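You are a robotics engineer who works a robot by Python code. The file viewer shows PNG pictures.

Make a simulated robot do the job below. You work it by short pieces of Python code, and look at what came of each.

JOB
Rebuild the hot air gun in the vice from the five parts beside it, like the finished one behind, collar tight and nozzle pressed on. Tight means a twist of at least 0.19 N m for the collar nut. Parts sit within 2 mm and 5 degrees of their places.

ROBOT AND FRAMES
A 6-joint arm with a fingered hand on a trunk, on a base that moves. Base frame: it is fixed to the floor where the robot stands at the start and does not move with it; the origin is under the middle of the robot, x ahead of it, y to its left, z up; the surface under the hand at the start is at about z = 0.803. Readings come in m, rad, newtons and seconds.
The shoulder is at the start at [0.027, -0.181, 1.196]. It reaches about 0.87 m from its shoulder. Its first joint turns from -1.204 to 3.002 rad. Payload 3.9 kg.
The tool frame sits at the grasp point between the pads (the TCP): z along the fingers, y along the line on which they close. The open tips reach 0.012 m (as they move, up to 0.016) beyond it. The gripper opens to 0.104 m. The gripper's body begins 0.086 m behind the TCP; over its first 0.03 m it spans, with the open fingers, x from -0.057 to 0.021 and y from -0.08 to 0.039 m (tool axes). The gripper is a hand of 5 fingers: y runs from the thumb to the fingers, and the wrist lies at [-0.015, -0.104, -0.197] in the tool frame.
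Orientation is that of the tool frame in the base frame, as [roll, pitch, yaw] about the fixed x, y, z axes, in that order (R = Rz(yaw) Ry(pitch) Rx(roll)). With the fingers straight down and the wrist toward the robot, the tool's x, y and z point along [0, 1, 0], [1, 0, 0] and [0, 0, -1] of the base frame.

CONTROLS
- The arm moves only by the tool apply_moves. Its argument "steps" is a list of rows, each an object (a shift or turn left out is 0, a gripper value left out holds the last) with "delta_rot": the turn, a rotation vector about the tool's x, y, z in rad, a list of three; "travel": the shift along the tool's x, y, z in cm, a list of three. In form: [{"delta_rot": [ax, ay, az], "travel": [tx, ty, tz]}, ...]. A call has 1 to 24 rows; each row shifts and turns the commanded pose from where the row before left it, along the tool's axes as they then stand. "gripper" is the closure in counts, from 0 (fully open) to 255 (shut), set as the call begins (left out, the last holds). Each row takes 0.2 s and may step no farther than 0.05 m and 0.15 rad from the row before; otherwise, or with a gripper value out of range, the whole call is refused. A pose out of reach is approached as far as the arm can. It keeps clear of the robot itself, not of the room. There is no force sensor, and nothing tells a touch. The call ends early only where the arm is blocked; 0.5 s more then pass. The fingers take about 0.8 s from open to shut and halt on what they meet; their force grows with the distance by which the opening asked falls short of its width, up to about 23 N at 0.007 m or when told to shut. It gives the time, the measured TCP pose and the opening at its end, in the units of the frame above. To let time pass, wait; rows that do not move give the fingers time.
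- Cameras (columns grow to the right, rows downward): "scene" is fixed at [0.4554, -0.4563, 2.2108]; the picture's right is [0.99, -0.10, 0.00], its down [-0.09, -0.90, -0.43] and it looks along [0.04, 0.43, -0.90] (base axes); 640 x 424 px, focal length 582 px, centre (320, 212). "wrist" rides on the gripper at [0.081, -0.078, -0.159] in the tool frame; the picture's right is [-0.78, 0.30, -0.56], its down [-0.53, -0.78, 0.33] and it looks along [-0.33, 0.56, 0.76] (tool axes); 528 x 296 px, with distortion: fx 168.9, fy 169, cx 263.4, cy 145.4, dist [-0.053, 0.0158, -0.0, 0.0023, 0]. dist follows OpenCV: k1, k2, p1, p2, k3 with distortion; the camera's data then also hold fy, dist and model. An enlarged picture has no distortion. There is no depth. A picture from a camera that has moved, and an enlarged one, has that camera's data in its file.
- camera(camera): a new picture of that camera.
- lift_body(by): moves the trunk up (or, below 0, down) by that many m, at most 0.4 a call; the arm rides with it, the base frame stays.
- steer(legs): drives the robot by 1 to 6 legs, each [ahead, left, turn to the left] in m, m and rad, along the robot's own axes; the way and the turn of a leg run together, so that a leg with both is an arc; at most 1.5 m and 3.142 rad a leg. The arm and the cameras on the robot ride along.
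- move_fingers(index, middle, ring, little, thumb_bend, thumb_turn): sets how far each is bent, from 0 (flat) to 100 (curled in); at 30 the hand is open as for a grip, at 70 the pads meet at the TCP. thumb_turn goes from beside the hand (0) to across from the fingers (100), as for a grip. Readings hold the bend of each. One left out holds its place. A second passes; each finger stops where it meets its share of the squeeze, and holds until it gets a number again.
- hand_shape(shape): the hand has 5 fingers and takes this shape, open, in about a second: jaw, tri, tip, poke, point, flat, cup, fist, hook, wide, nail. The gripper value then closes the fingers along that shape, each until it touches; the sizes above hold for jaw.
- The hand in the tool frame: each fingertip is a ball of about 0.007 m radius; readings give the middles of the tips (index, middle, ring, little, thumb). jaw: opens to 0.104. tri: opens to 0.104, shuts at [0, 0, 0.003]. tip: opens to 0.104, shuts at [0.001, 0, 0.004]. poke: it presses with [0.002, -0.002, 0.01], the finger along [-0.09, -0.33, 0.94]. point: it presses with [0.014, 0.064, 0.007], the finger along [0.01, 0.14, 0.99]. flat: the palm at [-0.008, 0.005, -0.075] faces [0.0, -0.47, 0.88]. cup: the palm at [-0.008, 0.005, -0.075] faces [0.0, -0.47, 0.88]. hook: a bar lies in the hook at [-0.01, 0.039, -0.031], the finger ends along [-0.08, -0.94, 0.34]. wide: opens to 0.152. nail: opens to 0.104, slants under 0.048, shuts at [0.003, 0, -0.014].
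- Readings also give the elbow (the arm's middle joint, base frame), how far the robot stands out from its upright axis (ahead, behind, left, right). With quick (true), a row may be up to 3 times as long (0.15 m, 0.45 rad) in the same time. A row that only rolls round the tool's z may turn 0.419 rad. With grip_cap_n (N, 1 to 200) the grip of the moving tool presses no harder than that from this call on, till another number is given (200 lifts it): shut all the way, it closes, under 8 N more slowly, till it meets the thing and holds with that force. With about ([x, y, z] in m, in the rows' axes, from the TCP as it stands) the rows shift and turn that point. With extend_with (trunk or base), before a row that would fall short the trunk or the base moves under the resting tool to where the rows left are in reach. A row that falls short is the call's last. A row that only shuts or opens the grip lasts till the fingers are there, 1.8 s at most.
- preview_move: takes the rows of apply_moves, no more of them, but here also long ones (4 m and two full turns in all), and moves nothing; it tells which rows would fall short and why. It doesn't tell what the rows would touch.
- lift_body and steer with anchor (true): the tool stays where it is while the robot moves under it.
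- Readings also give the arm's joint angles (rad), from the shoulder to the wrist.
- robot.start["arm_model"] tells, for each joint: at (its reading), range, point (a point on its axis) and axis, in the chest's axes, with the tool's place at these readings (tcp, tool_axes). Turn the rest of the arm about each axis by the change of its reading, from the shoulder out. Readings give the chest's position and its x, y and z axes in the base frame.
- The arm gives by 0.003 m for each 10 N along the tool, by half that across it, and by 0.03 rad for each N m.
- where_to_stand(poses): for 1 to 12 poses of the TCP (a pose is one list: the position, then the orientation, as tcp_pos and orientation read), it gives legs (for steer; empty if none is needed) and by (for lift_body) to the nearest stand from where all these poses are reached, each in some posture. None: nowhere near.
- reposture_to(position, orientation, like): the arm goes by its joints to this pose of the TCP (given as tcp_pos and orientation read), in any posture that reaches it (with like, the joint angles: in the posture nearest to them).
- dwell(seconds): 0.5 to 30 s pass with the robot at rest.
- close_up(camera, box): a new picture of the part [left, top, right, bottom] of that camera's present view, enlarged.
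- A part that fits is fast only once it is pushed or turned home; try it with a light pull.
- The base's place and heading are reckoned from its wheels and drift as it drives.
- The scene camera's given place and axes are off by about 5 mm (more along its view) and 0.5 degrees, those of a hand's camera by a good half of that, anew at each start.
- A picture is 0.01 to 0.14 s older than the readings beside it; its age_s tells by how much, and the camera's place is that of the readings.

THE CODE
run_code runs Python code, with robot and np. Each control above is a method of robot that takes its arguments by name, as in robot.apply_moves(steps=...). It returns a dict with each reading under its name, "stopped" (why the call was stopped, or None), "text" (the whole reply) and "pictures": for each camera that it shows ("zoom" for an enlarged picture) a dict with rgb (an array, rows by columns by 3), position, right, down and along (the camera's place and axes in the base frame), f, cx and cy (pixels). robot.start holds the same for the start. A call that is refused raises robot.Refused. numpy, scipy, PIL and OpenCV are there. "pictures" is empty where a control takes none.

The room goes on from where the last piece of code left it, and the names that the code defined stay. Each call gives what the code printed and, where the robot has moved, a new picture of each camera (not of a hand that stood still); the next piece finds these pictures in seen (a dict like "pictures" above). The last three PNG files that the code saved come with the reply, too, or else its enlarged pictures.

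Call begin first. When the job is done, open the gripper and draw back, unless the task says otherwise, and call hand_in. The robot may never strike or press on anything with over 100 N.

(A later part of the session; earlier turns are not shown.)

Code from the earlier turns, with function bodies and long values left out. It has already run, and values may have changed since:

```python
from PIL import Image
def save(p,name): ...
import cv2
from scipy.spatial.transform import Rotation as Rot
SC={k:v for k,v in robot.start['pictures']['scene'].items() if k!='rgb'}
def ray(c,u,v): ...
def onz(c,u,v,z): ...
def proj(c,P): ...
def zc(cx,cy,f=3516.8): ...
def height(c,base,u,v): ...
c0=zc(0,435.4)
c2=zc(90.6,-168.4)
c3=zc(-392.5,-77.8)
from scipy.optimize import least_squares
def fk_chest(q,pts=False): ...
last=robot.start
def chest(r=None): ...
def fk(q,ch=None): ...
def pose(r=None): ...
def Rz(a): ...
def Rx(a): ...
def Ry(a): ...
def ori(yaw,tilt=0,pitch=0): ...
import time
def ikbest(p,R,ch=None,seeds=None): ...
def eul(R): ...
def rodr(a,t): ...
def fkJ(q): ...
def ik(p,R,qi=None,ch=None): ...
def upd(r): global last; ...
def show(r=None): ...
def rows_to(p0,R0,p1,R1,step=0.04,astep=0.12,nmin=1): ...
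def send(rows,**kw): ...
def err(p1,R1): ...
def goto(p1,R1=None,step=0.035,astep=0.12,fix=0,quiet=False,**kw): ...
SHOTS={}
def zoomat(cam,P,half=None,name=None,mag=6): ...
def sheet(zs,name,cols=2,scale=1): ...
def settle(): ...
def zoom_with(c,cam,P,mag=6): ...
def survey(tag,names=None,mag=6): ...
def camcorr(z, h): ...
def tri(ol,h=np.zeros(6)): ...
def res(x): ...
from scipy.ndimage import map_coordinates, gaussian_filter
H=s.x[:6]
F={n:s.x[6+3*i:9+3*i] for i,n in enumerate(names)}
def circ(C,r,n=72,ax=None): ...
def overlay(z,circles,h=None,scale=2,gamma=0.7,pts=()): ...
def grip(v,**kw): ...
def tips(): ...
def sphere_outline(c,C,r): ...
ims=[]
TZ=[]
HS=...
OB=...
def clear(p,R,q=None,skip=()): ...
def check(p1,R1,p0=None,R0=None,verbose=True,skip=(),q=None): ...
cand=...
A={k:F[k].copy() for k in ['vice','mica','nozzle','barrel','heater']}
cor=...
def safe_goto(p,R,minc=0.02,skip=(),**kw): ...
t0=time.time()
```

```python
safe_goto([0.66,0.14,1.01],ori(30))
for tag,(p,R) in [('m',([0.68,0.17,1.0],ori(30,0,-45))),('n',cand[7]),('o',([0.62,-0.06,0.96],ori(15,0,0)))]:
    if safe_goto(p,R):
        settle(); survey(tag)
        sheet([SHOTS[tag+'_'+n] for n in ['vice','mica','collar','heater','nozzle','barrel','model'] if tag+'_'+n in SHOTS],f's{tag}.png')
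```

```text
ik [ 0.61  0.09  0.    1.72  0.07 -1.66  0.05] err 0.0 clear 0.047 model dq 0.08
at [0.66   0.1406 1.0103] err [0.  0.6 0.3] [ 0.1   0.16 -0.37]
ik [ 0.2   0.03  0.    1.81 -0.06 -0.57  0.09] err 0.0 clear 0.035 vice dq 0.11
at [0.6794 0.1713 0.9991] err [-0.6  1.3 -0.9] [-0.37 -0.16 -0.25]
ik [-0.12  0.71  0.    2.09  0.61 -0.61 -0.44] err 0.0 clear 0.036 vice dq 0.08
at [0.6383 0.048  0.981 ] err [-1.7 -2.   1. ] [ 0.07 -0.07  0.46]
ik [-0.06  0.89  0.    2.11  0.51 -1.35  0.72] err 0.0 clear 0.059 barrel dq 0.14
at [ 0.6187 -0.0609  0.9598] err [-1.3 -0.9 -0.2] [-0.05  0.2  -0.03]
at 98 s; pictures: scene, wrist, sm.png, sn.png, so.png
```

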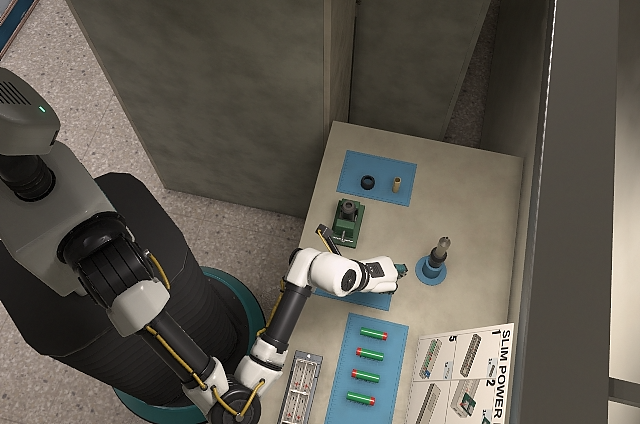

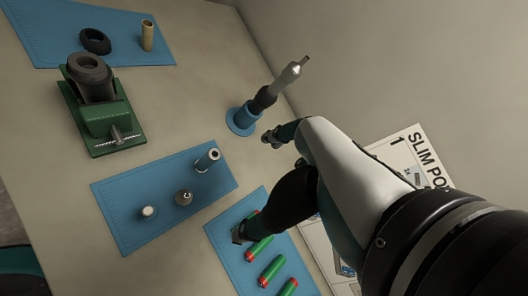

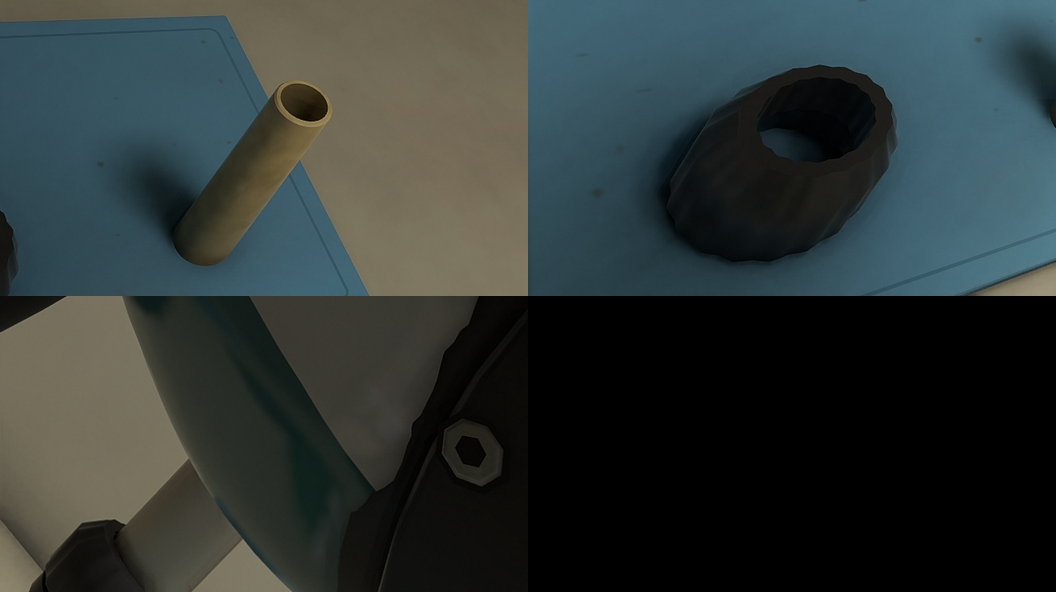

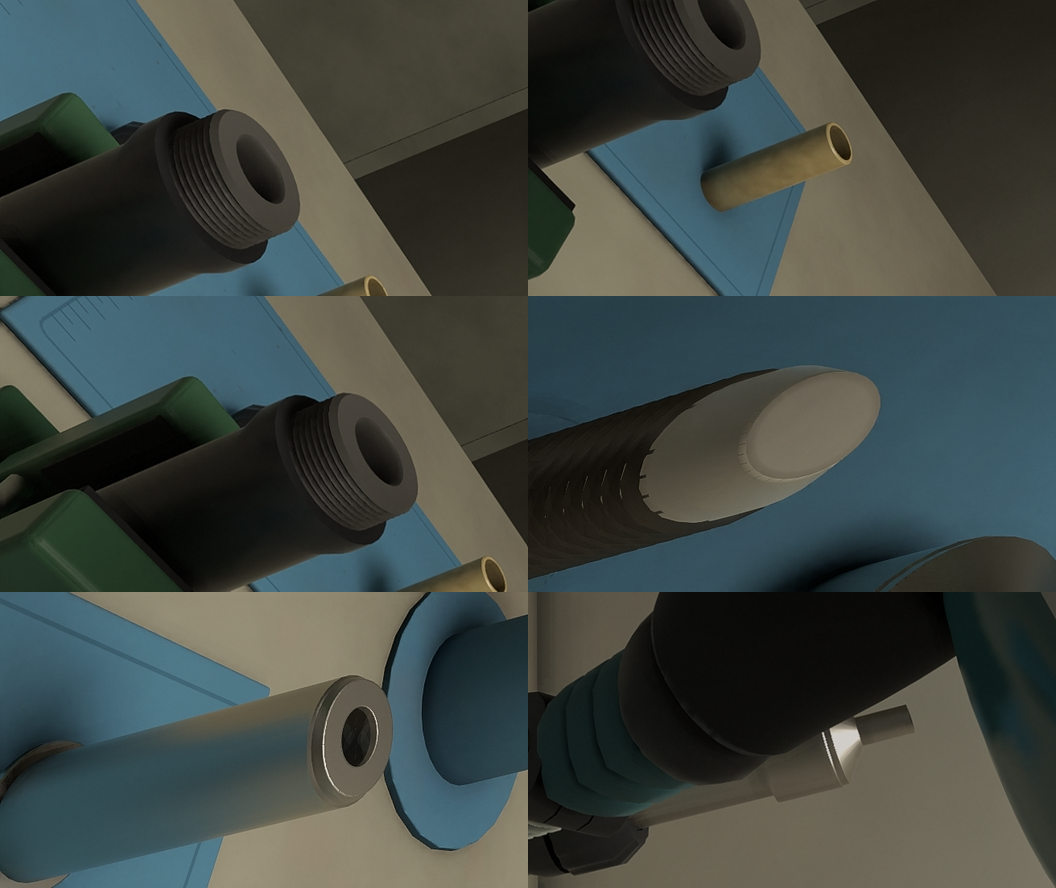

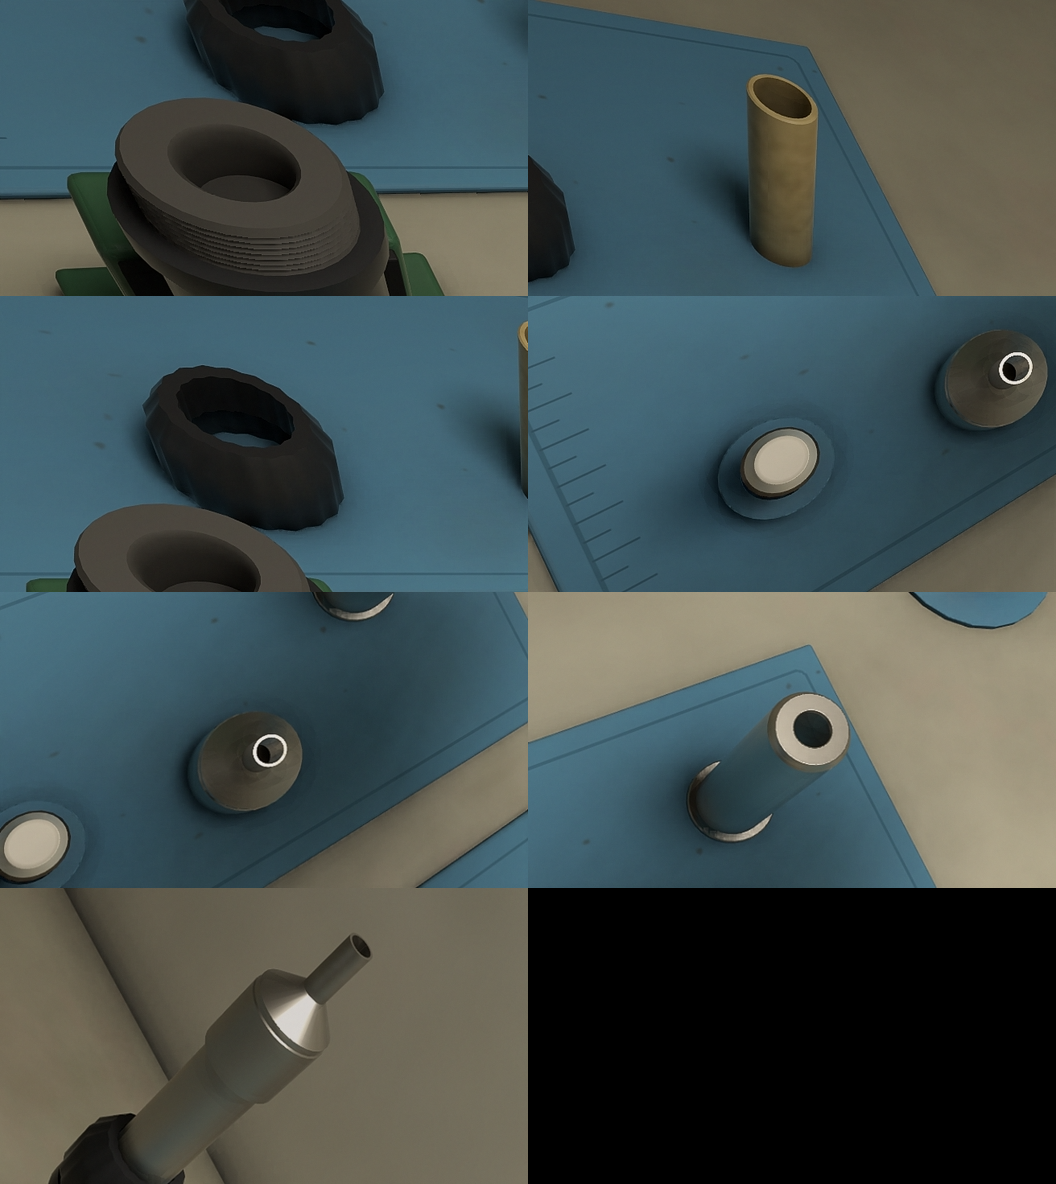

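```python
c=dict(robot.camera(camera='wrist')['pictures']['wrist'])
SHOTS['o_modelcollar']=zoom_with(c,'wrist',[0.791,0.003,0.92]); SHOTS['o_modelall']=zoom_with(c,'wrist',[0.791,0.003,0.95],mag=3.5)
def gray(z,mode='lum'):
    a=np.asarray(z['rgb']).astype(float)
    if mode=='lum': g=np.log(a.mean(2)+12)*60
    elif mode=='br': g=(np.log(a[...,0]+8)-np.log(a[...,2]+8))*60
    return gaussian_filter(g,0.8)
def edges(g,uv,nrm,w,pol,thr=0.6):
    s=np.arange(-w,w+0.01,0.25)
    X=uv[:,0,None]+nrm[:,0,None]*s; Y=uv[:,1,None]+nrm[:,1,None]*s
    pr=map_coordinates(g,[Y,X],order=1,mode='nearest'); d=np.gradient(pr,0.25,axis=1)
    d=gaussian_filter(d,(0,2)); d=np.abs(d) if pol==0 else d*pol
    i=d.argmax(1); st=d.max(1)
    ok=(i>1)&(i<len(s)-2)&(st>thr)&(uv[:,0]>3)&(uv[:,0]<g.shape[1]-4)&(uv[:,1]>3)&(uv[:,1]<g.shape[0]-4)
    return s[i],ok,st
def shift_search(g,uv,nrm,pol,W):
    gy,gx=np.gradient(g); best=(-1,0,0)
    ins=(uv[:,0]>3)&(uv[:,0]<g.shape[1]-4)&(uv[:,1]>3)&(uv[:,1]<g.shape[0]-4)
    if ins.sum()<len(uv)*0.4: return None
    dd=np.arange(-W,W+1); DX,DY=np.meshgrid(dd,dd)
    X=uv[ins,0,None]+DX.ravel();Y=uv[ins,1,None]+DY.ravel()
    d=map_coordinates(gx,[Y,X],order=1,mode='nearest')*nrm[ins,0,None]+map_coordinates(gy,[Y,X],order=1,mode='nearest')*nrm[ins,1,None]
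    d=np.abs(d) if pol==0 else d*pol
    sc=np.sqrt(np.clip(d,0,6)).mean(0); k=sc.argmax()
    return np.array([DX.ravel()[k],DY.ravel()[k]],float),sc[k]
def fit2d(z,Pts,Out,pol,mode='lum',W=14,scale=True,h=None):
    c=camcorr(z,H if h is None else h) if z.get('cam','wrist')=='wrist' else z
    g=gray(z,mode); uv=proj(c,Pts); tg=np.cross(Out,[0,0,1.]); t2=proj(c,Pts+1e-4*tg)-uv; o2=proj(c,Pts+1e-4*Out)-uv
    n=np.stack([t2[:,1],-t2[:,0]],1); n/=np.linalg.norm(n,axis=1)[:,None]; n*=np.sign((n*o2).sum(1))[:,None]; k=(n*o2).sum(1)*10  # px per mm
    r=shift_search(g,uv,n,pol,W)
    if r is None: return None
    x=np.r_[r[0],0.]
    for w in (3,2,1.5):
        e,ok,st=edges(g,uv+x[:2]+n*(k*x[2])[:,None],n,w,pol)
        if ok.sum()<10: return None
        M=np.c_[n,k*scale][ok]; wt=np.ones(ok.sum())
        for it in range(5):
            dx=np.linalg.lstsq(M*wt[:,None],e[ok]*wt,rcond=1e-6)[0]; rr=e[ok]-M@dx; wt=1/np.sqrt(1+(rr/0.5)**2)
        x=x+dx
    return x,(np.abs(rr)<0.8).sum()/len(uv),c
def fitcirc(z,C,r,pol,mode='lum',W=14,h=None):
    Pts=circ(C,r,90); f=fit2d(z,Pts,(Pts-C)/r,pol,mode,W,True,h)
    if f is None: return None
    return proj(f[2],C)[0]+f[0][:2],r+f[0][2]/1000,f[1]
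def fitcorner(z,C,d1,d2):
    s=np.linspace(0.004,0.03,40)[:,None]
    Pts=np.r_[C+s*d1,C+s*d2]; Out=np.r_[-np.tile(d2,(40,1)),-np.tile(d1,(40,1))]
    f=fit2d(z,Pts,Out,1,'br',22,False)
    if f is None: return None
    return proj(f[2],C)[0]+f[0][:2],0,f[1]
CIR={'vice':(0.0079,1),'mica':(0.0067,1),'barrel':(0.0046,1),'nozzle':(0.0026,1)}
tags='abcdfhijklmno'
newobs={}
for n,(r,pol) in CIR.items():
    for t in tags:
        k=t+'_'+n
        if n=='nozzle' and t=='d': k='d_nozzle'
        if k in SHOTS:
            f=fitcirc(SHOTS[k],F[n],r,pol,W=18)
            if f: print(k,f[0].round(1),(f[0]-proj(camcorr(SHOTS[k],H),F[n])[0]).round(1),round(f[1]*1000,2),round(f[2],2)); newobs.setdefault(n,[]).append((k,f[0][0],f[0][1],f[1],f[2]))
```

```text
a_vice [312.2 156. ] [ 0.8 -0.7] 8.12 0.94
b_vice [335.4 135.1] [7.1 0.2] 8.1 1.0
c_vice [277.3 178.7] [ 1.5 -0.8] 8.09 0.82
d_vice [320.3 150.5] [-1.7  1.3] 8.03 0.88
f_vice [315.7 209.3] [ 0.4 -1.9] 8.13 1.0
h_vice [260.4 169.8] [2.6 7.5] 8.14 1.0
i_vice [252.8 171.2] [-0.3  7.7] 8.09 0.82
j_vice [255.3 173. ] [4.7 6.7] 8.09 0.93
k_vice [262.1 157.6] [ 3.8 -0.7] 8.15 1.0
l_vice [260.1 153.2] [ 4.5 -8. ] 8.1 0.82
n_vice [261.  168.9] [2.3 4.1] 8.05 0.84
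o_vice [237.6 162.4] [-4.1  2.8] 8.02 0.57
a_mica [307.1 128.2] [ 0.5 -3.6] 7.3 1.0
b_mica [302.9 112.8] [6.7 0. ] 6.69 0.39
c_mica [295.2 170.7] [-3.5 11.8] 6.52 0.37
d_mica [310.1 129.5] [-0.3 -0.7] 7.2 1.0
f_mica [314.8 152.9] [ 0.  -2.2] 7.34 1.0
h_mica [280.9 143.2] [2.2 2.8] 7.37 1.0
i_mica [309.8 162.1] [-0.1  5.7] 7.28 1.0
j_mica [312.2 161.2] [3.3 3.5] 7.26 1.0
k_mica [258.8 120.5] [ 1.6 -3.4] 7.17 0.6
l_mica [247.7 120.1] [ 0.1 -7.3] 7.29 1.0
m_mica [304.1 101.6] [ 9.1 -7.1] 7.23 1.0
n_mica [311.8 142.4] [4.5 0.5] 7.19 1.0
o_mica [254.1  99.8] [-4.3 -2. ] 6.53 0.53
a_barrel [333.4 156.9] [-0.2  0.4] 4.97 1.0
b_barrel [332.9 135. ] [0.5 0.4] 4.92 1.0
c_barrel [297.1 212.9] [1.  0.1] 5.05 1.0
d_barrel [338.5 128.4] [-6.2 14.2] 4.45 0.27
h_barrel [297.2 202.1] [-0.   2.2] 4.98 1.0
i_barrel [318.6 195.7] [-4.5  3. ] 4.9 1.0
k_barrel [294.8 247.5] [ 3.4 -0.6] 5.08 0.99
l_barrel [278.2 156.9] [-5.  11.3] 4.43 0.23
n_barrel [355.2 144.5] [-4.3  5.1] 4.33 0.42
o_barrel [284.5 136.6] [-1.9  5.2] 5.04 1.0
a_nozzle [307.9 172.2] [0.9 1. ] 3.18 1.0
b_nozzle [291.5 145.7] [-13.7  -0.5] 2.35 0.43
c_nozzle [260.2 208.3] [1.4 2.3] 2.73 0.66
d_nozzle [317.1 172. ] [-3.4  2.1] 2.5 0.5
h_nozzle [275. 195.] [0.5 7.4] 3.2 1.0
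o_nozzle [271.7 160.1] [-0.9  8. ] 2.59 0.53
at 100 s; pictures: 226_zoom.png, 227_zoom.png
```

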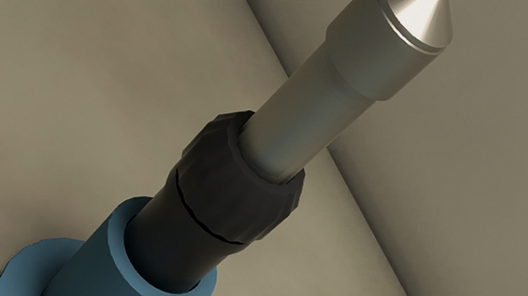

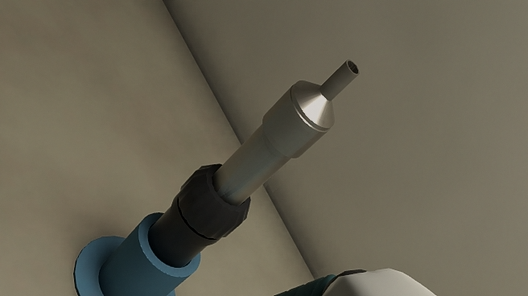

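```python
CIR={'vice':(0.0081,1),'mica':(0.00728,1),'barrel':(0.005,1),'nozzle':(0.0032,1),'heater':(0.0046,-1)}
O={}
for n,(r,pol) in CIR.items():
    for t in tags:
        k=t+'_'+n
        if k in SHOTS:
            f=fitcirc(SHOTS[k],F[n],r,pol,W=18)
            if f and f[2]>0.8 and abs(f[1]-r)<0.0004: O.setdefault(n,[]).append((k,f[0][0],f[0][1]))
            if n=='heater' and f: print(k,f)
for m in ['m1','m2']:
    for i in range(1,5):
        n=f'{m}c{i}'; C=A[n]; d1=A[f'{m}c{i%4+1}']-C; d2=A[f'{m}c{(i-2)%4+1}']-C; d1/=np.linalg.norm(d1); d2/=np.linalg.norm(d2)
        for t in tags:
            best=None
            for k in SHOTS:
                if k.startswith(t+'_') and not k.endswith('full') and SHOTS[k] is not None:
                    z=SHOTS[k]; u,v=proj(camcorr(z,H),C)[0]
                    if (C-z['position'])@z['along']>0.05 and 0<u<528 and 0<v<296:
                        f=fitcorner(z,C,d1,d2)
                        if f and f[2]>0.85 and (best is None or f[2]>best[0]): best=(f[2],(k,f[0][0],f[0][1]))
            if best: O.setdefault(n,[]).append(best[1])
O={k:v for k,v in O.items() if len(v)>=2}
print({k:''.join(o[0][0] for o in v) for k,v in O.items()})
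def bundle(O,sp=0.0004,sr=0.002,sh=0.004):
    names=list(O); tg=sorted({o[0].split('_')[0] for v in O.values() for o in v}); nn=len(names)
    x0=np.r_[H,np.concatenate([tri(O[n],H) for n in names]),np.zeros(6*len(tg))]
    def res(x):
        r=[]; D=x[6+3*nn:].reshape(-1,6)
        for i,n in enumerate(names):
            for s,u,v in O[n]:
                d=D[tg.index(s.split('_')[0])]; z=SHOTS[s]; p,R=z['tcp']
                h=x[:6]+d; h=np.r_[h[:3]+np.cross(d[3:],R.T@(z['position']-p)),h[3:]]
                r+=list((proj(camcorr(z,h),x[6+3*i:9+3*i])[0]-[u,v])/0.5)
        return np.r_[r,x[:3]/sh,x[3:6]/0.006,(D/np.array([sp]*3+[sr]*3)).ravel()]
    s=least_squares(res,x0,x_scale=0.001,loss='soft_l1',f_scale=2,max_nfev=15)
    cov=np.linalg.inv(s.jac.T@s.jac); sd=np.sqrt(np.diag(cov))
    nobs=sum(len(v) for v in O.values())
    print('rms px',0.5*np.std(s.fun[:2*nobs]),'H',s.x[:6]*1000,'sd',sd[:6]*1000)
    for i,n in enumerate(names): print(n,s.x[6+3*i:9+3*i],(sd[6+3*i:9+3*i]*1000).round(2))
    D=s.x[6+3*nn:].reshape(-1,6); print('per-view',(D.std(0)*1000).round(2))
    return s.x[:6],{n:s.x[6+3*i:9+3*i] for i,n in enumerate(names)},dict(zip(tg,D))
H2,F2,D2=bundle(O)
for k,d in D2.items(): print(k,(d*1000).round(1))
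```

```text
a_heater (array([315.4784, 181.6234]), np.float64(0.004607922428938257), np.float64(0.9))
b_heater (array([312.6596, 134.2492]), np.float64(0.004610572721415189), np.float64(0.2222222222222222))
c_heater (array([244.3843, 201.3878]), np.float64(0.004639729680522188), np.float64(1.0))
h_heater (array([268.5896, 303.0892]), np.float64(0.003961347805771138), np.float64(0.26666666666666666))
n_heater (array([286.4476, 128.4607]), np.float64(0.004567236521494103), np.float64(0.5333333333333333))
o_heater (array([253.7479, 163.4235]), np.float64(0.004660898392656736), np.float64(1.0))
{'vice': 'abcdfhijklno', 'mica': 'abdfhijlmno', 'barrel': 'abchikno', 'nozzle': 'acdho', 'heater': 'aco', 'm1c2': 'ho', 'm1c3': 'abijo', 'm1c4': 'dho', 'm2c1': 'achijklno', 'm2c2': 'hjkln', 'm2c3': 'ahijlmo', 'm2c4': 'bdhijklmno'}
rms px 0.2113117997489411 H [-1.1645  3.1607 -2.0496 -2.6015  3.5698  4.622 ] sd [0.3362 0.357  0.4395 1.0253 1.1736 1.1773]
vice [0.5958 0.153  0.9206] [0.28 0.29 0.35]
mica [0.7392 0.2389 0.8615] [0.42 0.41 0.48]
barrel [ 0.6431 -0.0083  0.8816] [0.34 0.33 0.42]
nozzle [ 0.5803 -0.0236  0.8485] [0.37 0.37 0.51]
heater [ 0.5342 -0.0003  0.8754] [0.37 0.35 0.81]
m1c2 [0.516 0.081 0.802] [0.4  0.37 0.62]
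m1c3 [0.7042 0.0121 0.802 ] [0.45 0.37 0.63]
m1c4 [ 0.6659 -0.0909  0.8028] [0.48 0.51 0.7 ]
m2c1 [0.5799 0.2545 0.8016] [0.36 0.46 0.57]
m2c2 [0.6264 0.3811 0.803 ] [0.44 0.75 0.72]
m2c3 [0.8139 0.3127 0.8029] [0.65 0.62 0.7 ]
m2c4 [0.7681 0.1856 0.802 ] [0.48 0.39 0.59]
per-view [0.48 0.48 0.52 0.97 0.48 0.82]
a [-0.  -0.2  0.5 -0.3  0.5  0.8]
b [ 0.7 -0.  -0.  -0.7 -0.3  0.5]
c [ 0.2 -0.3  0.7  0.6 -0.1  1.6]
d [-0.7  0.4 -1.2 -1.3 -0.2 -1.4]
f [-1.1 -0.1 -0.3 -0.3 -1.  -0.5]
h [ 0.3  0.8 -0.  -0.4  0.4  0.3]
i [-0.6  0.6 -0.9 -0.6  0.5 -0.2]
j [ 0.1 -0.3 -0.  -0.6  0.6 -0.7]
k [ 0.4  0.   0.5 -1.  -0.2 -1.1]
l [ 0.1 -0.8 -0.1  0.5 -0.4  1. ]
m [-0.1 -0.6  0.1  2.1 -0.2  0. ]
n [ 0.2  0.1 -0.1  1.6  0.7 -0.1]
o [-0.   0.7  0.4  0.5  0.3  0.4]
at 100 s; pictures: none, as the robot has not moved
```

```python
H=H2;F=F2
safe_goto([0.60,0.05,1.02],ori(30))
safe_goto([0.55,-0.12,1.0],ori(10))
settle()
def szoom(P,mag=6,cam=None):
    c=cam or SC
    u,v=proj(c,np.array(P,float))[0]; w=640/mag;h=424/mag
    l=min(max(u-w/2,0),640-w);t=min(max(v-h/2,0),424-h)
    z=dict(robot.close_up(camera='scene',box=[int(round(l)),int(round(t)),int(round(l+w)),int(round(t+h))])['pictures']['zoom']); z['cam']='scene'; z['tcp']=pose()
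    if cam is not None:
        for k in ['position','right','down','along']: z[k]=cam[k]
    return z
SZ={}
sobs=[]
off=np.array([-0.003,0.009,0.003])
for n in F:
    z=szoom(F[n]+off); SZ[n]=z
    if n in CIR: f=fitcirc(z,F[n]+off,CIR[n][0],CIR[n][1],W=14)
    else:
        m=n[:2];i=int(n[3]);C=A[n]; d1=A[f'{m}c{i%4+1}']-C; d2=A[f'{m}c{(i-2)%4+1}']-C; d1/=np.linalg.norm(d1); d2/=np.linalg.norm(d2)
        f=fitcorner(z,F[n]+off,d1,d2)
    print(n,f)
    if f and f[2]>0.75: sobs.append((n,f[0]))
def sccorr(z,x):
    c=dict(z); dR=Rot.from_rotvec(x[3:]).as_matrix(); c['position']=SC['position']+x[:3]
    for k in ['right','down','along']: c[k]=dR@SC[k]
    return c
s=least_squares(lambda x:np.r_[np.concatenate([proj(sccorr(SZ[n],x),F[n])[0]-uv for n,uv in sobs])/0.7,x[:3]/0.008,x[3:]/0.015],np.zeros(6),x_scale=0.001,loss='soft_l1')
print(s.x,s.fun[:-6].round(1)); SC2=sccorr(SC,s.x)
```

```text
ik [ 0.35  0.38  0.    2.13  0.34 -1.79  0.23] err 0.0 clear 0.063 model dq 0.05
at [0.6011 0.051  1.02  ] err [1.1 1.  0. ] [0.24 0.04 0.15]
ik [-0.21  1.08  0.    2.51  0.9  -1.51  0.96] err 0.2033 clear 0.085 model dq 0.27
NOT MOVED
vice (array([315.4386, 215.1313]), np.float64(0.008008602351840472), np.float64(0.4444444444444444))
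mica (array([313.9056, 208.3882]), np.float64(0.007347350360538175), np.float64(1.0))
barrel (array([321.9015, 211.399 ]), np.float64(0.005062240804057886), np.float64(1.0))
nozzle (array([324.2622, 213.5522]), np.float64(0.003170611701295734), np.float64(1.0))
heater (array([322.884, 216.683]), np.float64(0.004642566971560499), np.float64(0.9777777777777777))
m1c2 (array([321.2242, 216.7668]), 0, np.float64(1.0))
m1c3 (array([320.2801, 210.4291]), 0, np.float64(1.0))
m1c4 (array([326.3167, 210.9892]), 0, np.float64(1.0))
m2c1 (array([317.0487, 214.9107]), 0, np.float64(1.0))
m2c2 (array([312.2187, 213.8297]), 0, np.float64(1.0))
m2c3 (array([314.4459, 209.0215]), 0, np.float64(1.0))
m2c4 (array([316.0592, 207.6366]), 0, np.float64(1.0))
[ 0.0008 -0.0054 -0.0016 -0.001   0.0031 -0.0116] [ 0.2  0.4  0.1  0.5  0.1  0.2 -0.1 -0.4 -0.7  0.2  0.4  0.4 -0.4 -1.9  0.3  0.1 -0.2 -0.3 -0.8 -0.3  1.1  0.1]
at 104 s; pictures: scene, wrist, 239_zoom.png, 240_zoom.png, 241_zoom.png
```

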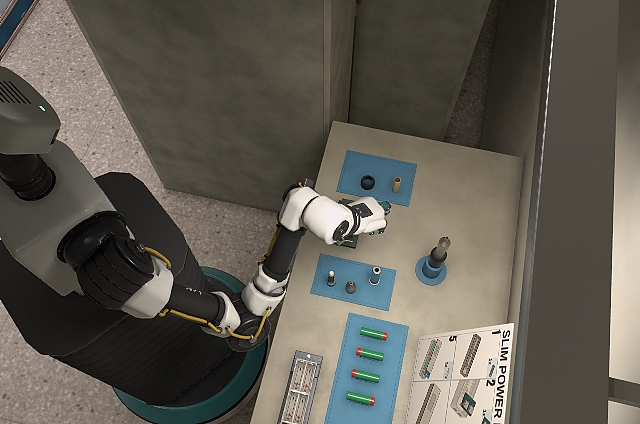

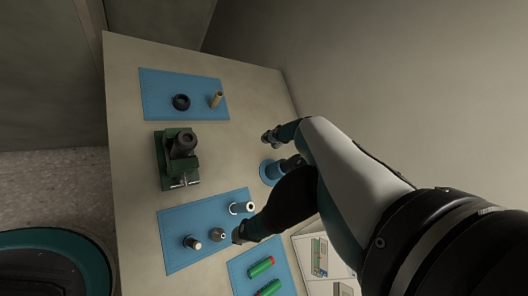

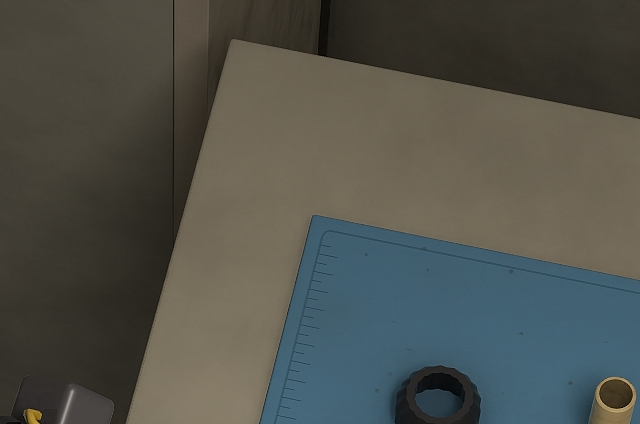

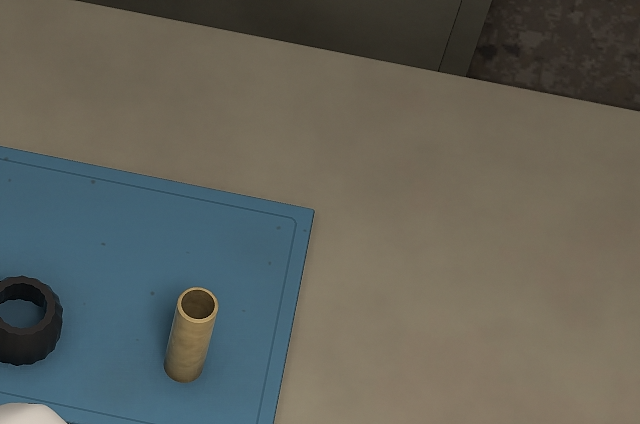

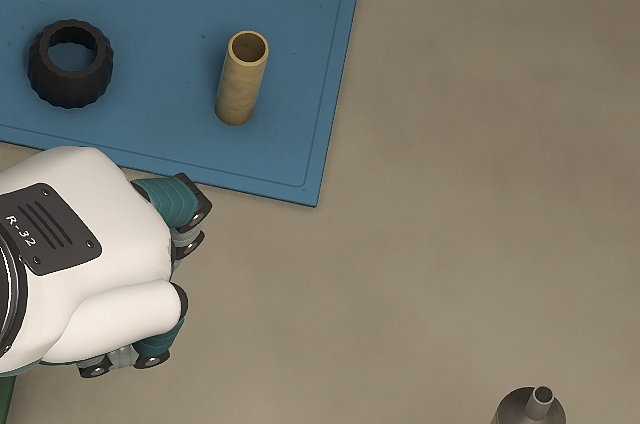

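```python
def camof(z,tag=None):
    if z.get('cam')=='scene': return z
    h=H.copy()
    if tag in D2:
        d=D2[tag];p,R=z['tcp'];h=H+d;h=np.r_[h[:3]+np.cross(d[3:],R.T@(z['position']-p)),h[3:]]
    return camcorr(z,h)
def side(z,xy,z0,z1,hw=0.025,ppm=6,tag=None,gamma=0.6,grid=True):
    c=camof(z,tag); d=np.r_[np.array(xy)-c['position'][:2],0]; d/=np.linalg.norm(d); e=np.cross(d,[0,0,1.])
    a=np.arange(-hw,hw,0.001/ppm); b=np.arange(z1,z0,-0.001/ppm); Aa,B=np.meshgrid(a,b)
    P_=np.r_[xy,0]+Aa[...,None]*e+B[...,None]*np.array([0,0,1.])
    uv=proj(c,P_.reshape(-1,3)).reshape(*Aa.shape,2).astype(np.float32)
    im=cv2.remap((255*(np.asarray(z['rgb'])/255.)**gamma).astype(np.uint8),uv[...,0],uv[...,1],cv2.INTER_CUBIC)
    if grid:
        o=im.copy()
        for zz in np.arange(np.ceil(z0*100)/100,z1,0.01):
            y=int(round((z1-zz)*1000*ppm)); cv2.line(o,(0,y),(im.shape[1],y),(255,255,0),1); cv2.putText(im,'%d'%round(zz*1000),(0,y-2),0,0.4,(255,255,0),1);cv2.putText(o,'%d'%round(zz*1000),(0,y-2),0,0.4,(255,255,0),1)
        for aa in np.arange(-0.04,0.041,0.01):
            x=int(round((aa+hw)*1000*ppm)); cv2.line(o,(x,0),(x,im.shape[0]),(255,255,0),1)
        im=cv2.addWeighted(im,0.7,o,0.3,0)
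    return im
F['collar']=tri([('a_collar',284,159),('f_collar',291,164),('m_collar',818-528,119),('o_collar',234,407-296),('b_collar',300,436-296)],H); print(F['collar'])
F['model']=tri([('o_model',361,58),('n_model',910-528,719-592)],H); print(F['model'], onz(sccorr(c3,s.x),373,79,F['model'][2]))
sheet([side(SHOTS['n_vice'],F['vice'][:2],0.86,0.94,tag='n'),side(SHOTS['m_collar'],F['collar'][:2],0.78,0.85,tag='m'),side(SHOTS['m_mica'],F['mica'][:2],0.79,0.875,tag='m'),side(SHOTS['n_barrel'],F['barrel'][:2],0.79,0.895,tag='n'),side(SHOTS['d_nozzle'],F['nozzle'][:2],0.785,0.86,tag='d'),side(SHOTS['n_heater'],F['heater'][:2],0.8,0.89,tag='n')],'p1.png',cols=6)
sheet([side(SHOTS['o_model'],F['model'][:2],0.91,1.03,tag='o'),side(SHOTS['o_modelcollar'],F['model'][:2],0.87,1.0,tag='o'),side(SZ['heater'],F['heater'][:2],0.77,0.9),side(SZ['nozzle'],F['nozzle'][:2],0.77,0.87)],'p2.png',cols=4)
```

```text
[0.6672 0.2674 0.8269]
[0.7913 0.0013 1.0146] [0.7904 0.0021 1.0146]
at 104 s; pictures: p1.png, p2.png
```

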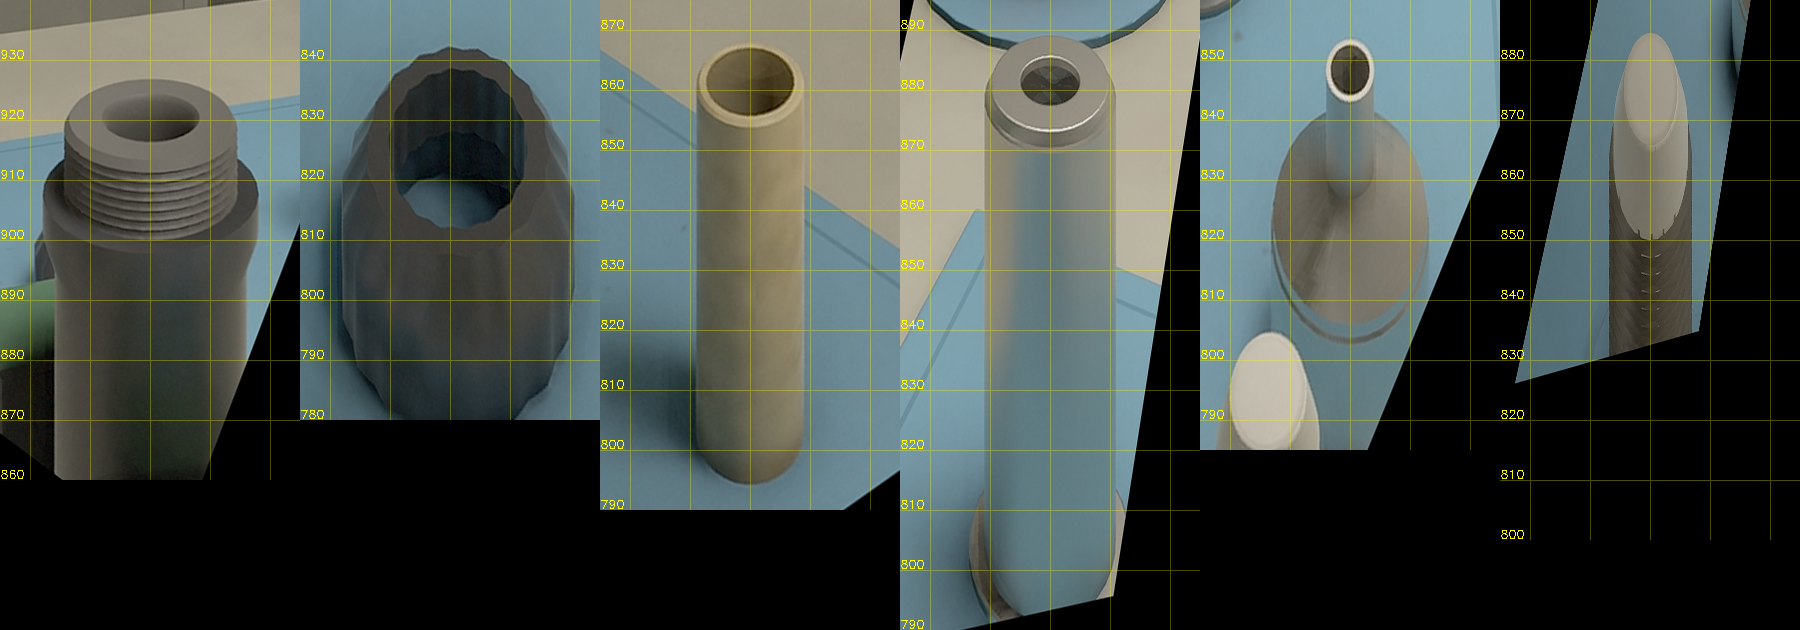

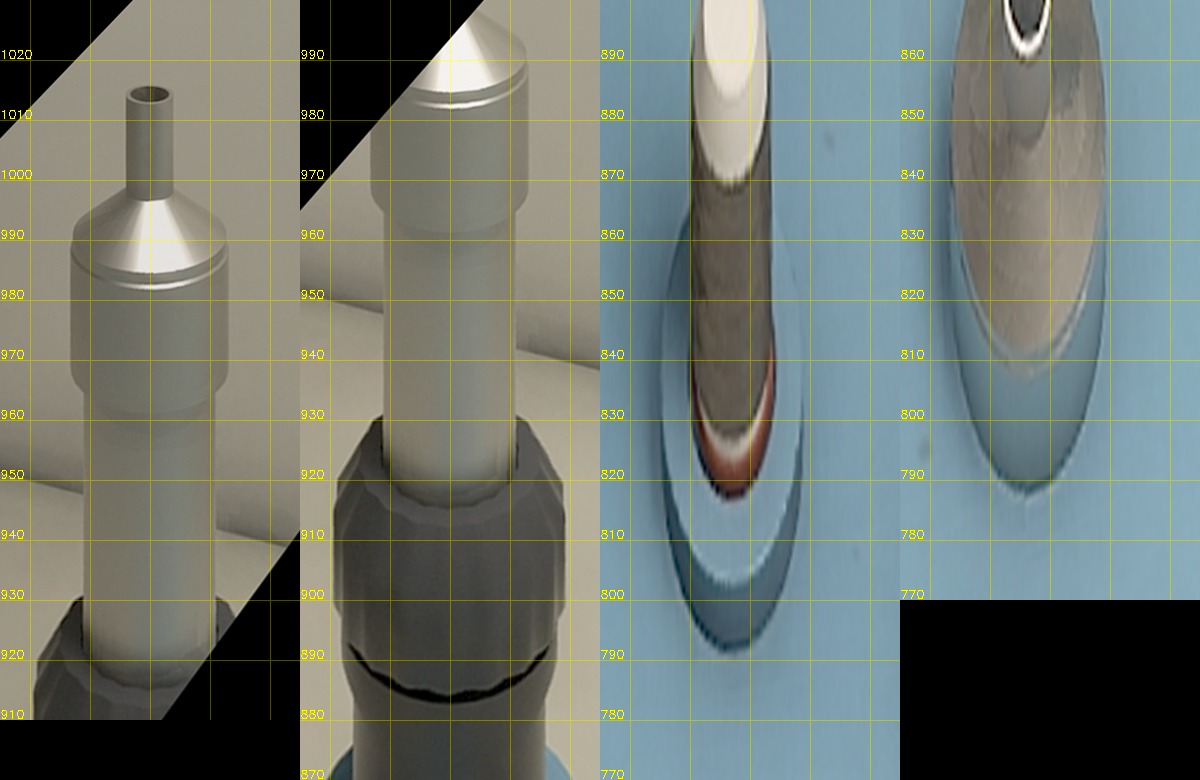

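View /workdir/runs/start0/p1.png

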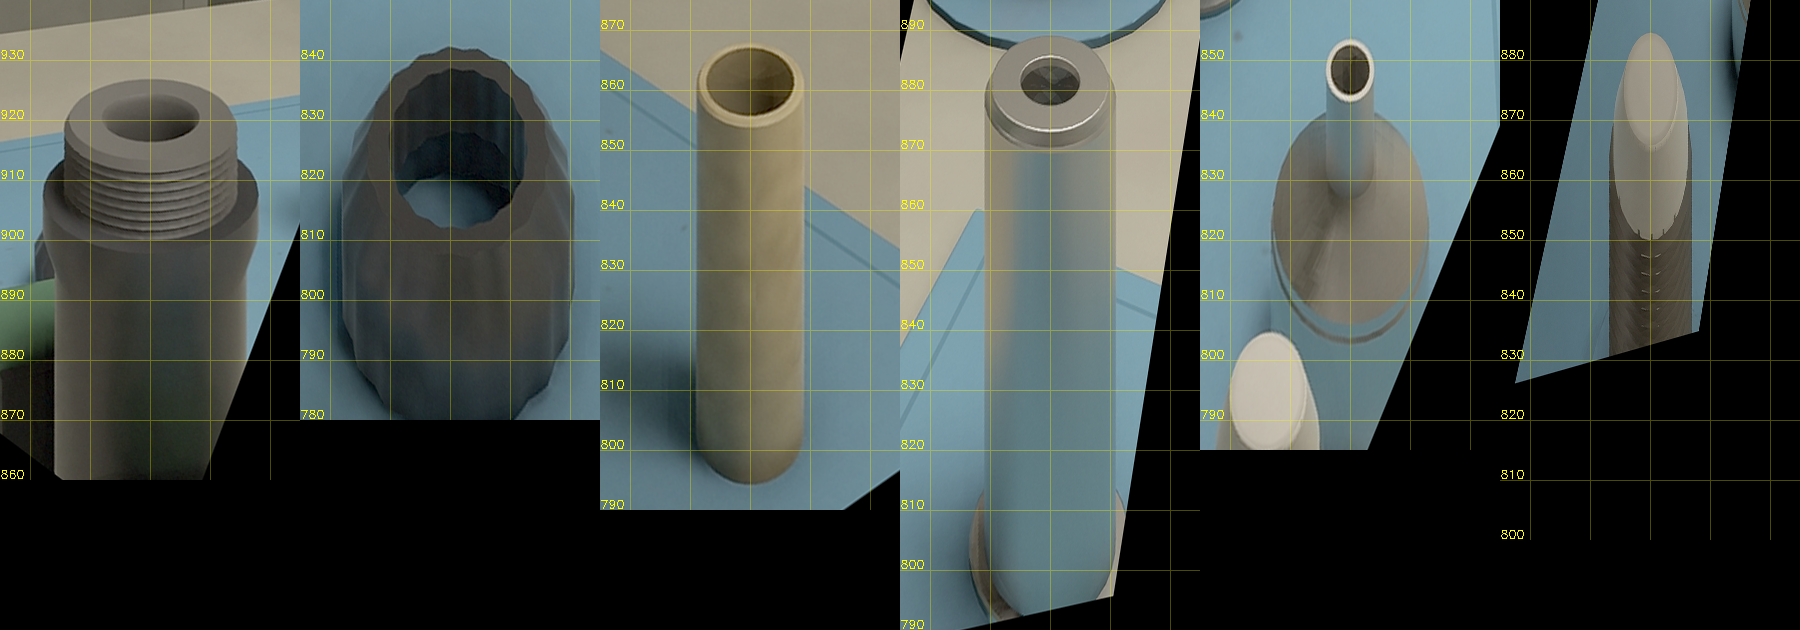

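```python
safe_goto([0.62,0.10,1.0],ori(0,-40,-20)); grip(170); settle()
p,R=pose(); T=[p+R@t for t in tips()[[0,1,4]]]
zw=zoomat('wrist',p+R@[0,0.005,0.003]); zs_=szoom(p,cam=SC2)
a=overlay(zw,[sphere_outline(zw,t,0.007) for t in T]); b=overlay(zs_,[sphere_outline(zs_,t,0.007) for t in T],scale=2)
Image.fromarray(a).save('a.png');Image.fromarray(b[150:700,300:1000]).save('b.png'); print(tips())
```

```text
ik [ 0.36 -0.31  0.    1.61 -1.21 -1.23  0.15] err 0.0 clear 0.072 vice dq 0.17
at [0.6123 0.0793 1.0092] err [ -7.7 -20.7   9.2] [14.05 12.08  8.88]
[[ 0.0079  0.0236  0.0044]
 [-0.0086  0.0234  0.0037]
 [-0.025  -0.0071 -0.0539]
 [-0.0356 -0.0078 -0.0624]
 [-0.0002 -0.0255  0.0038]]
at 111 s; pictures: scene, wrist, a.png, b.png
```

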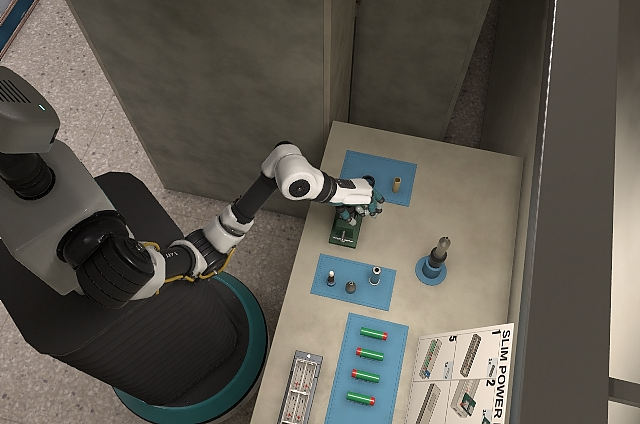

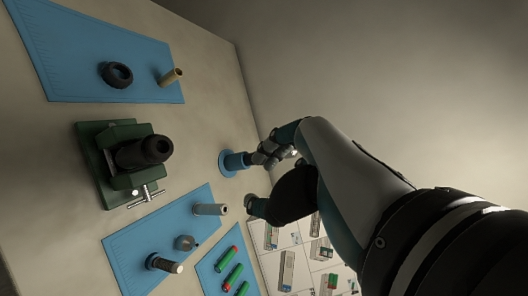

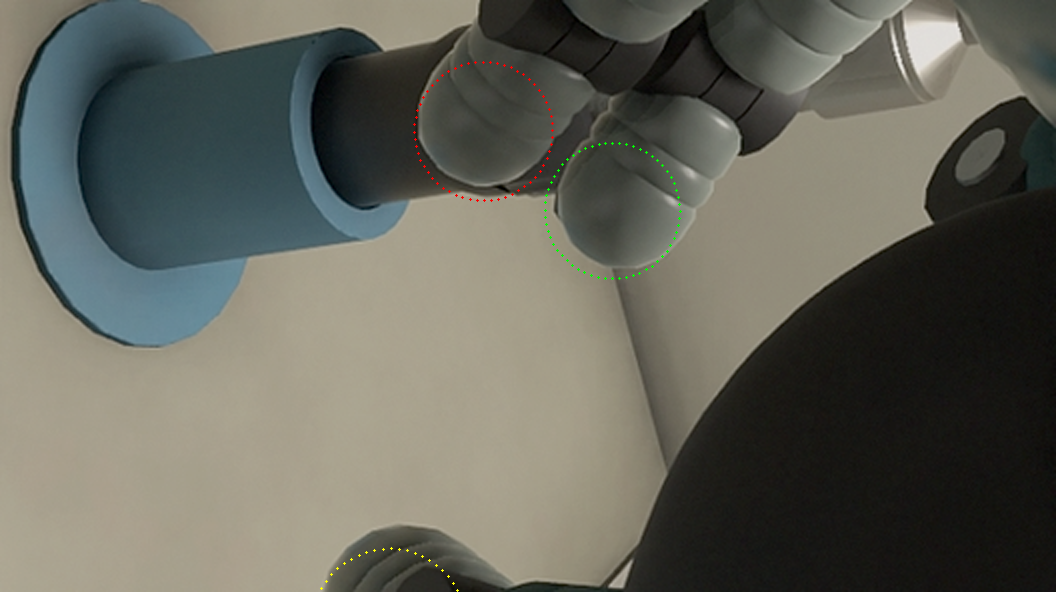

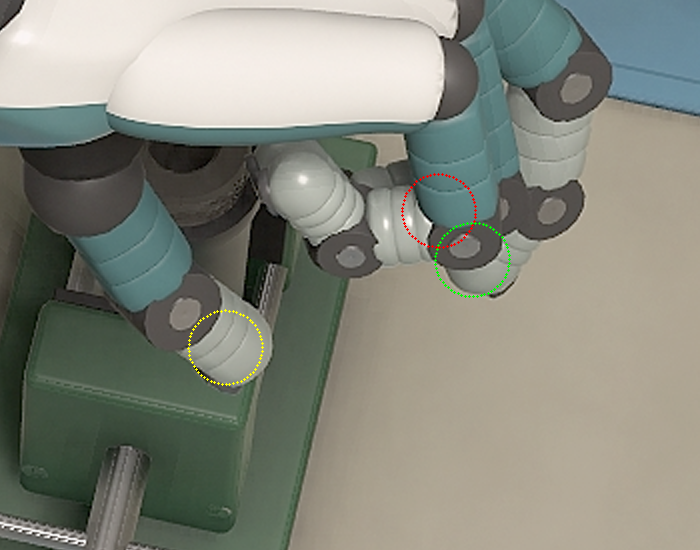

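```python
def goto(p1,R1=None,step=0.035,astep=0.12,fix=0,quiet=False,tol=0.35,**kw):
    p1=np.array(p1,float); p0,R0=pose()
    if R1 is None: R1=R0
    r=send(rows_to(p0,R0,p1,R1,step,astep)+[{'travel':[0,0,0]}],**kw)
    if np.linalg.norm(err(p1,R1)[0])>5: print('SHORT?',r['text'][:400])
    for k in range(fix):
        e,a=err(p1,R1)
        if r.get('stopped') or (np.linalg.norm(e)<tol and np.linalg.norm(a)<0.25) or np.linalg.norm(e)>6: break
        p0,R0=pose(); r=send(rows_to(p0,R0,p1,R1,step,astep)+[{'travel':[0,0,0]}])
    if not quiet: print('at',pose()[0],'err',*err(p1,R1))
    return r
R30=ori(30)
safe_goto([0.58,0.05,1.0],R30)
G=np.array([-0.0006,0.0028,0])
ph=np.r_[F['heater'][:2],0.860]-R30@G
safe_goto(ph+[0,0,0.06],R30,fix=2)
for i in range(3):
    goto(ph+[0,0,0.045],R30); 
z=zoomat('wrist',F['heater'],name='p_heater'); f=fitcirc(z,F['heater'],0.0046,-1); print(f,onz(camof(z),*f[0],F['heater'][2]))
Image.fromarray(overlay(z,[(F['heater'],0.0046)])).save('a.png')
```

```text
ik [ 0.26  0.36  0.    2.19  0.31 -1.76  0.24] err 0.0 clear 0.083 vice dq 0.1
at [0.5805 0.0505 0.998 ] err [ 0.5  0.5 -2. ] [-0.08 -0.09 -0.08]
ik [-0.16  0.56  0.    2.29  0.35 -1.4   0.41] err 0.0 clear 0.043 barrel dq 0.04
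at [ 0.5302 -0.0012  0.9207] err [-1.3 -0.   0.7] [ 0.2  -0.12 -0.02]
at [0.5319 0.0004 0.9042] err [ 0.4  1.6 -0.8] [ 0.1  -0.18 -0.02]
at [ 0.5318 -0.0022  0.9034] err [ 0.3 -1.  -1.6] [ 0.2  -0.12 -0.02]
at [ 0.5321 -0.0002  0.9069] err [0.6 1.  1.9] [-0.3   0.06  0.09]
(array([243.4921, 167.9461]), np.float64(0.004733907517988481), np.float64(0.16666666666666666)) [ 0.5312 -0.0007  0.8754]
at 117 s; pictures: scene, wrist, a.png
```

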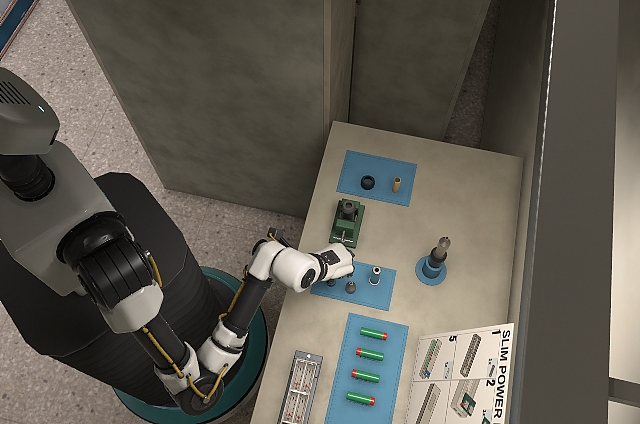

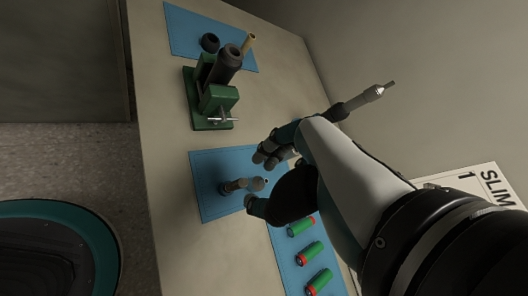

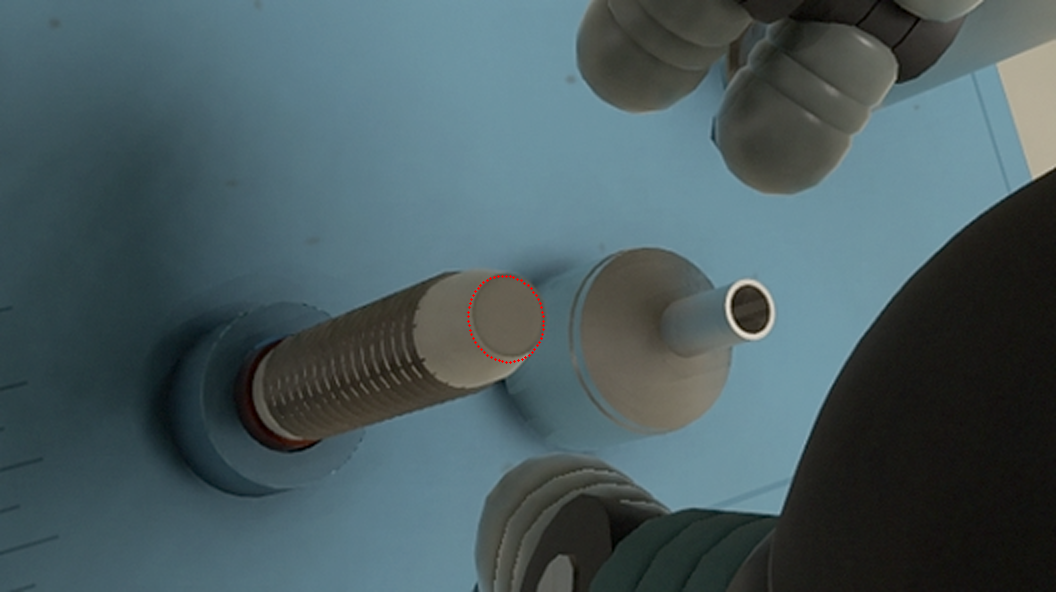

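```python
def rel(d,n=1,zero=1,rot=None,**kw):
    p,R=pose(); d=np.array(d,float)
    row={'travel':(100*R.T@d/n).tolist()}
    if rot is not None: row['delta_rot']=(R.T@np.array(rot)/n).tolist()
    return send([row]*n+[{'travel':[0,0,0]}]*zero,**kw)
def seen_noz():
    z=zoomat('wrist',F['nozzle']); f=fitcirc(z,F['nozzle'],0.0032,1,W=20); return (onz(camof(z),*f[0],F['nozzle'][2])-F['nozzle'])[:2]*1000,f[0]+[-z['cx'],-z['cy']]
p00=pose()[0]; cum=np.zeros(3)
print(seen_noz())
for d in [(0,0,0),(0.5,0,0),(0.5,0,0),(0.5,0,0),(0.5,0,0),(-0.5,0,0),(-0.5,0,0),(-1,0,0),(0,1,0),(0,1,0),(0,-1,0),(0,-1,0),(0,0,1),(0,0,1),(0,0,-1),(0,0,-1),(0,0,0)]:
    rel(np.array(d)/1000); cum+=d
    a,b=seen_noz()
    print(cum,((pose()[0]-p00)*1000).round(1),err(p00,R30)[1],a.round(2),b.round(1),last['time'])
```

```text
(array([ 0.4596, -0.0302]), array([ 17.1819, 211.2999]))
[0. 0. 0.] [ 0.   0.  -0.1] [-0.4   0.01  0.09] [ 0.41 -0.  ] [ 17.4 210.9] 117.8
[0.5 0.  0. ] [ 0.4 -0.3 -0.4] [-0.3   0.06  0.09] [ 0.32 -0.07] [ 16.7 210.9] 118.3
[1. 0. 0.] [-0.2 -0.3  0. ] [-0.4   0.01  0.09] [-0.03  0.19] [ 13.  211.8] 118.8
[1.5 0.  0. ] [ 0.3 -0.5 -0.2] [-0.3   0.06  0.09] [-0.18  0.21] [ 11.5 212.1] 119.3
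[2. 0. 0.] [ 1.8 -1.3 -1.1] [-0.4   0.01  0.09] [0.08 0.24] [ 11.  212.5] 119.8
[1.5 0.  0. ] [ 1.8 -1.4 -1.2] [-0.4   0.01  0.09] [0.1  0.26] [ 11.  212.3] 120.3
[1. 0. 0.] [-0.1 -0.1 -0.9] [-0.4   0.01  0.09] [-0.79  1.06] [ 15.9 212.2] 121.1
[0. 0. 0.] [-0.1 -1.7 -1.5] [-0.3   0.06  0.09] [-0.34  0.38] [ 18.3 206.1] 121.7
[0. 1. 0.] [-1.5 -1.  -0.5] [-0.3   0.06  0.09] [ 0.39 -0.96] [ 18.6 208.8] 122.2
[0. 2. 0.] [-1.9 -0.5  0. ] [-0.3   0.06  0.09] [-0.8  1.1] [ 22.  211.3] 122.7
[0. 1. 0.] [-2.  -0.3 -0.5] [-0.4   0.01  0.09] [-0.98 -0.04] [ 18.  208.5] 123.2
[0. 0. 0.] [-2.1 -0.2 -0.7] [-0.4   0.01  0.09] [-0.94 -0.09] [ 19.5 211.3] 123.7
[0. 0. 1.] [-2.  -1.1 -0.5] [-0.3   0.06  0.09] [1.02 0.8 ] [ 17. 209.] 124.3
[0. 0. 2.] [-1.1 -0.7  1.4] [-0.3   0.06  0.09] [-0.15 -0.41] [ 13.4 210.4] 124.8
[0. 0. 1.] [-1.7 -1.9 -0.2] [-0.4   0.01  0.09] [-0.25  0.49] [ 15.2 205.9] 125.4
[0. 0. 0.] [-1.8 -1.9 -0.3] [-0.4   0.01  0.09] [-0.15  0.48] [ 15.5 205.7] 125.8
[0. 0. 0.] [-1.8 -1.8 -0.3] [-0.3   0.06  0.09] [-0.18  0.45] [ 15.7 205.8] 126.3
at 126 s; pictures: scene, wrist, 306_zoom.png, 309_zoom.png, 312_zoom.png
```

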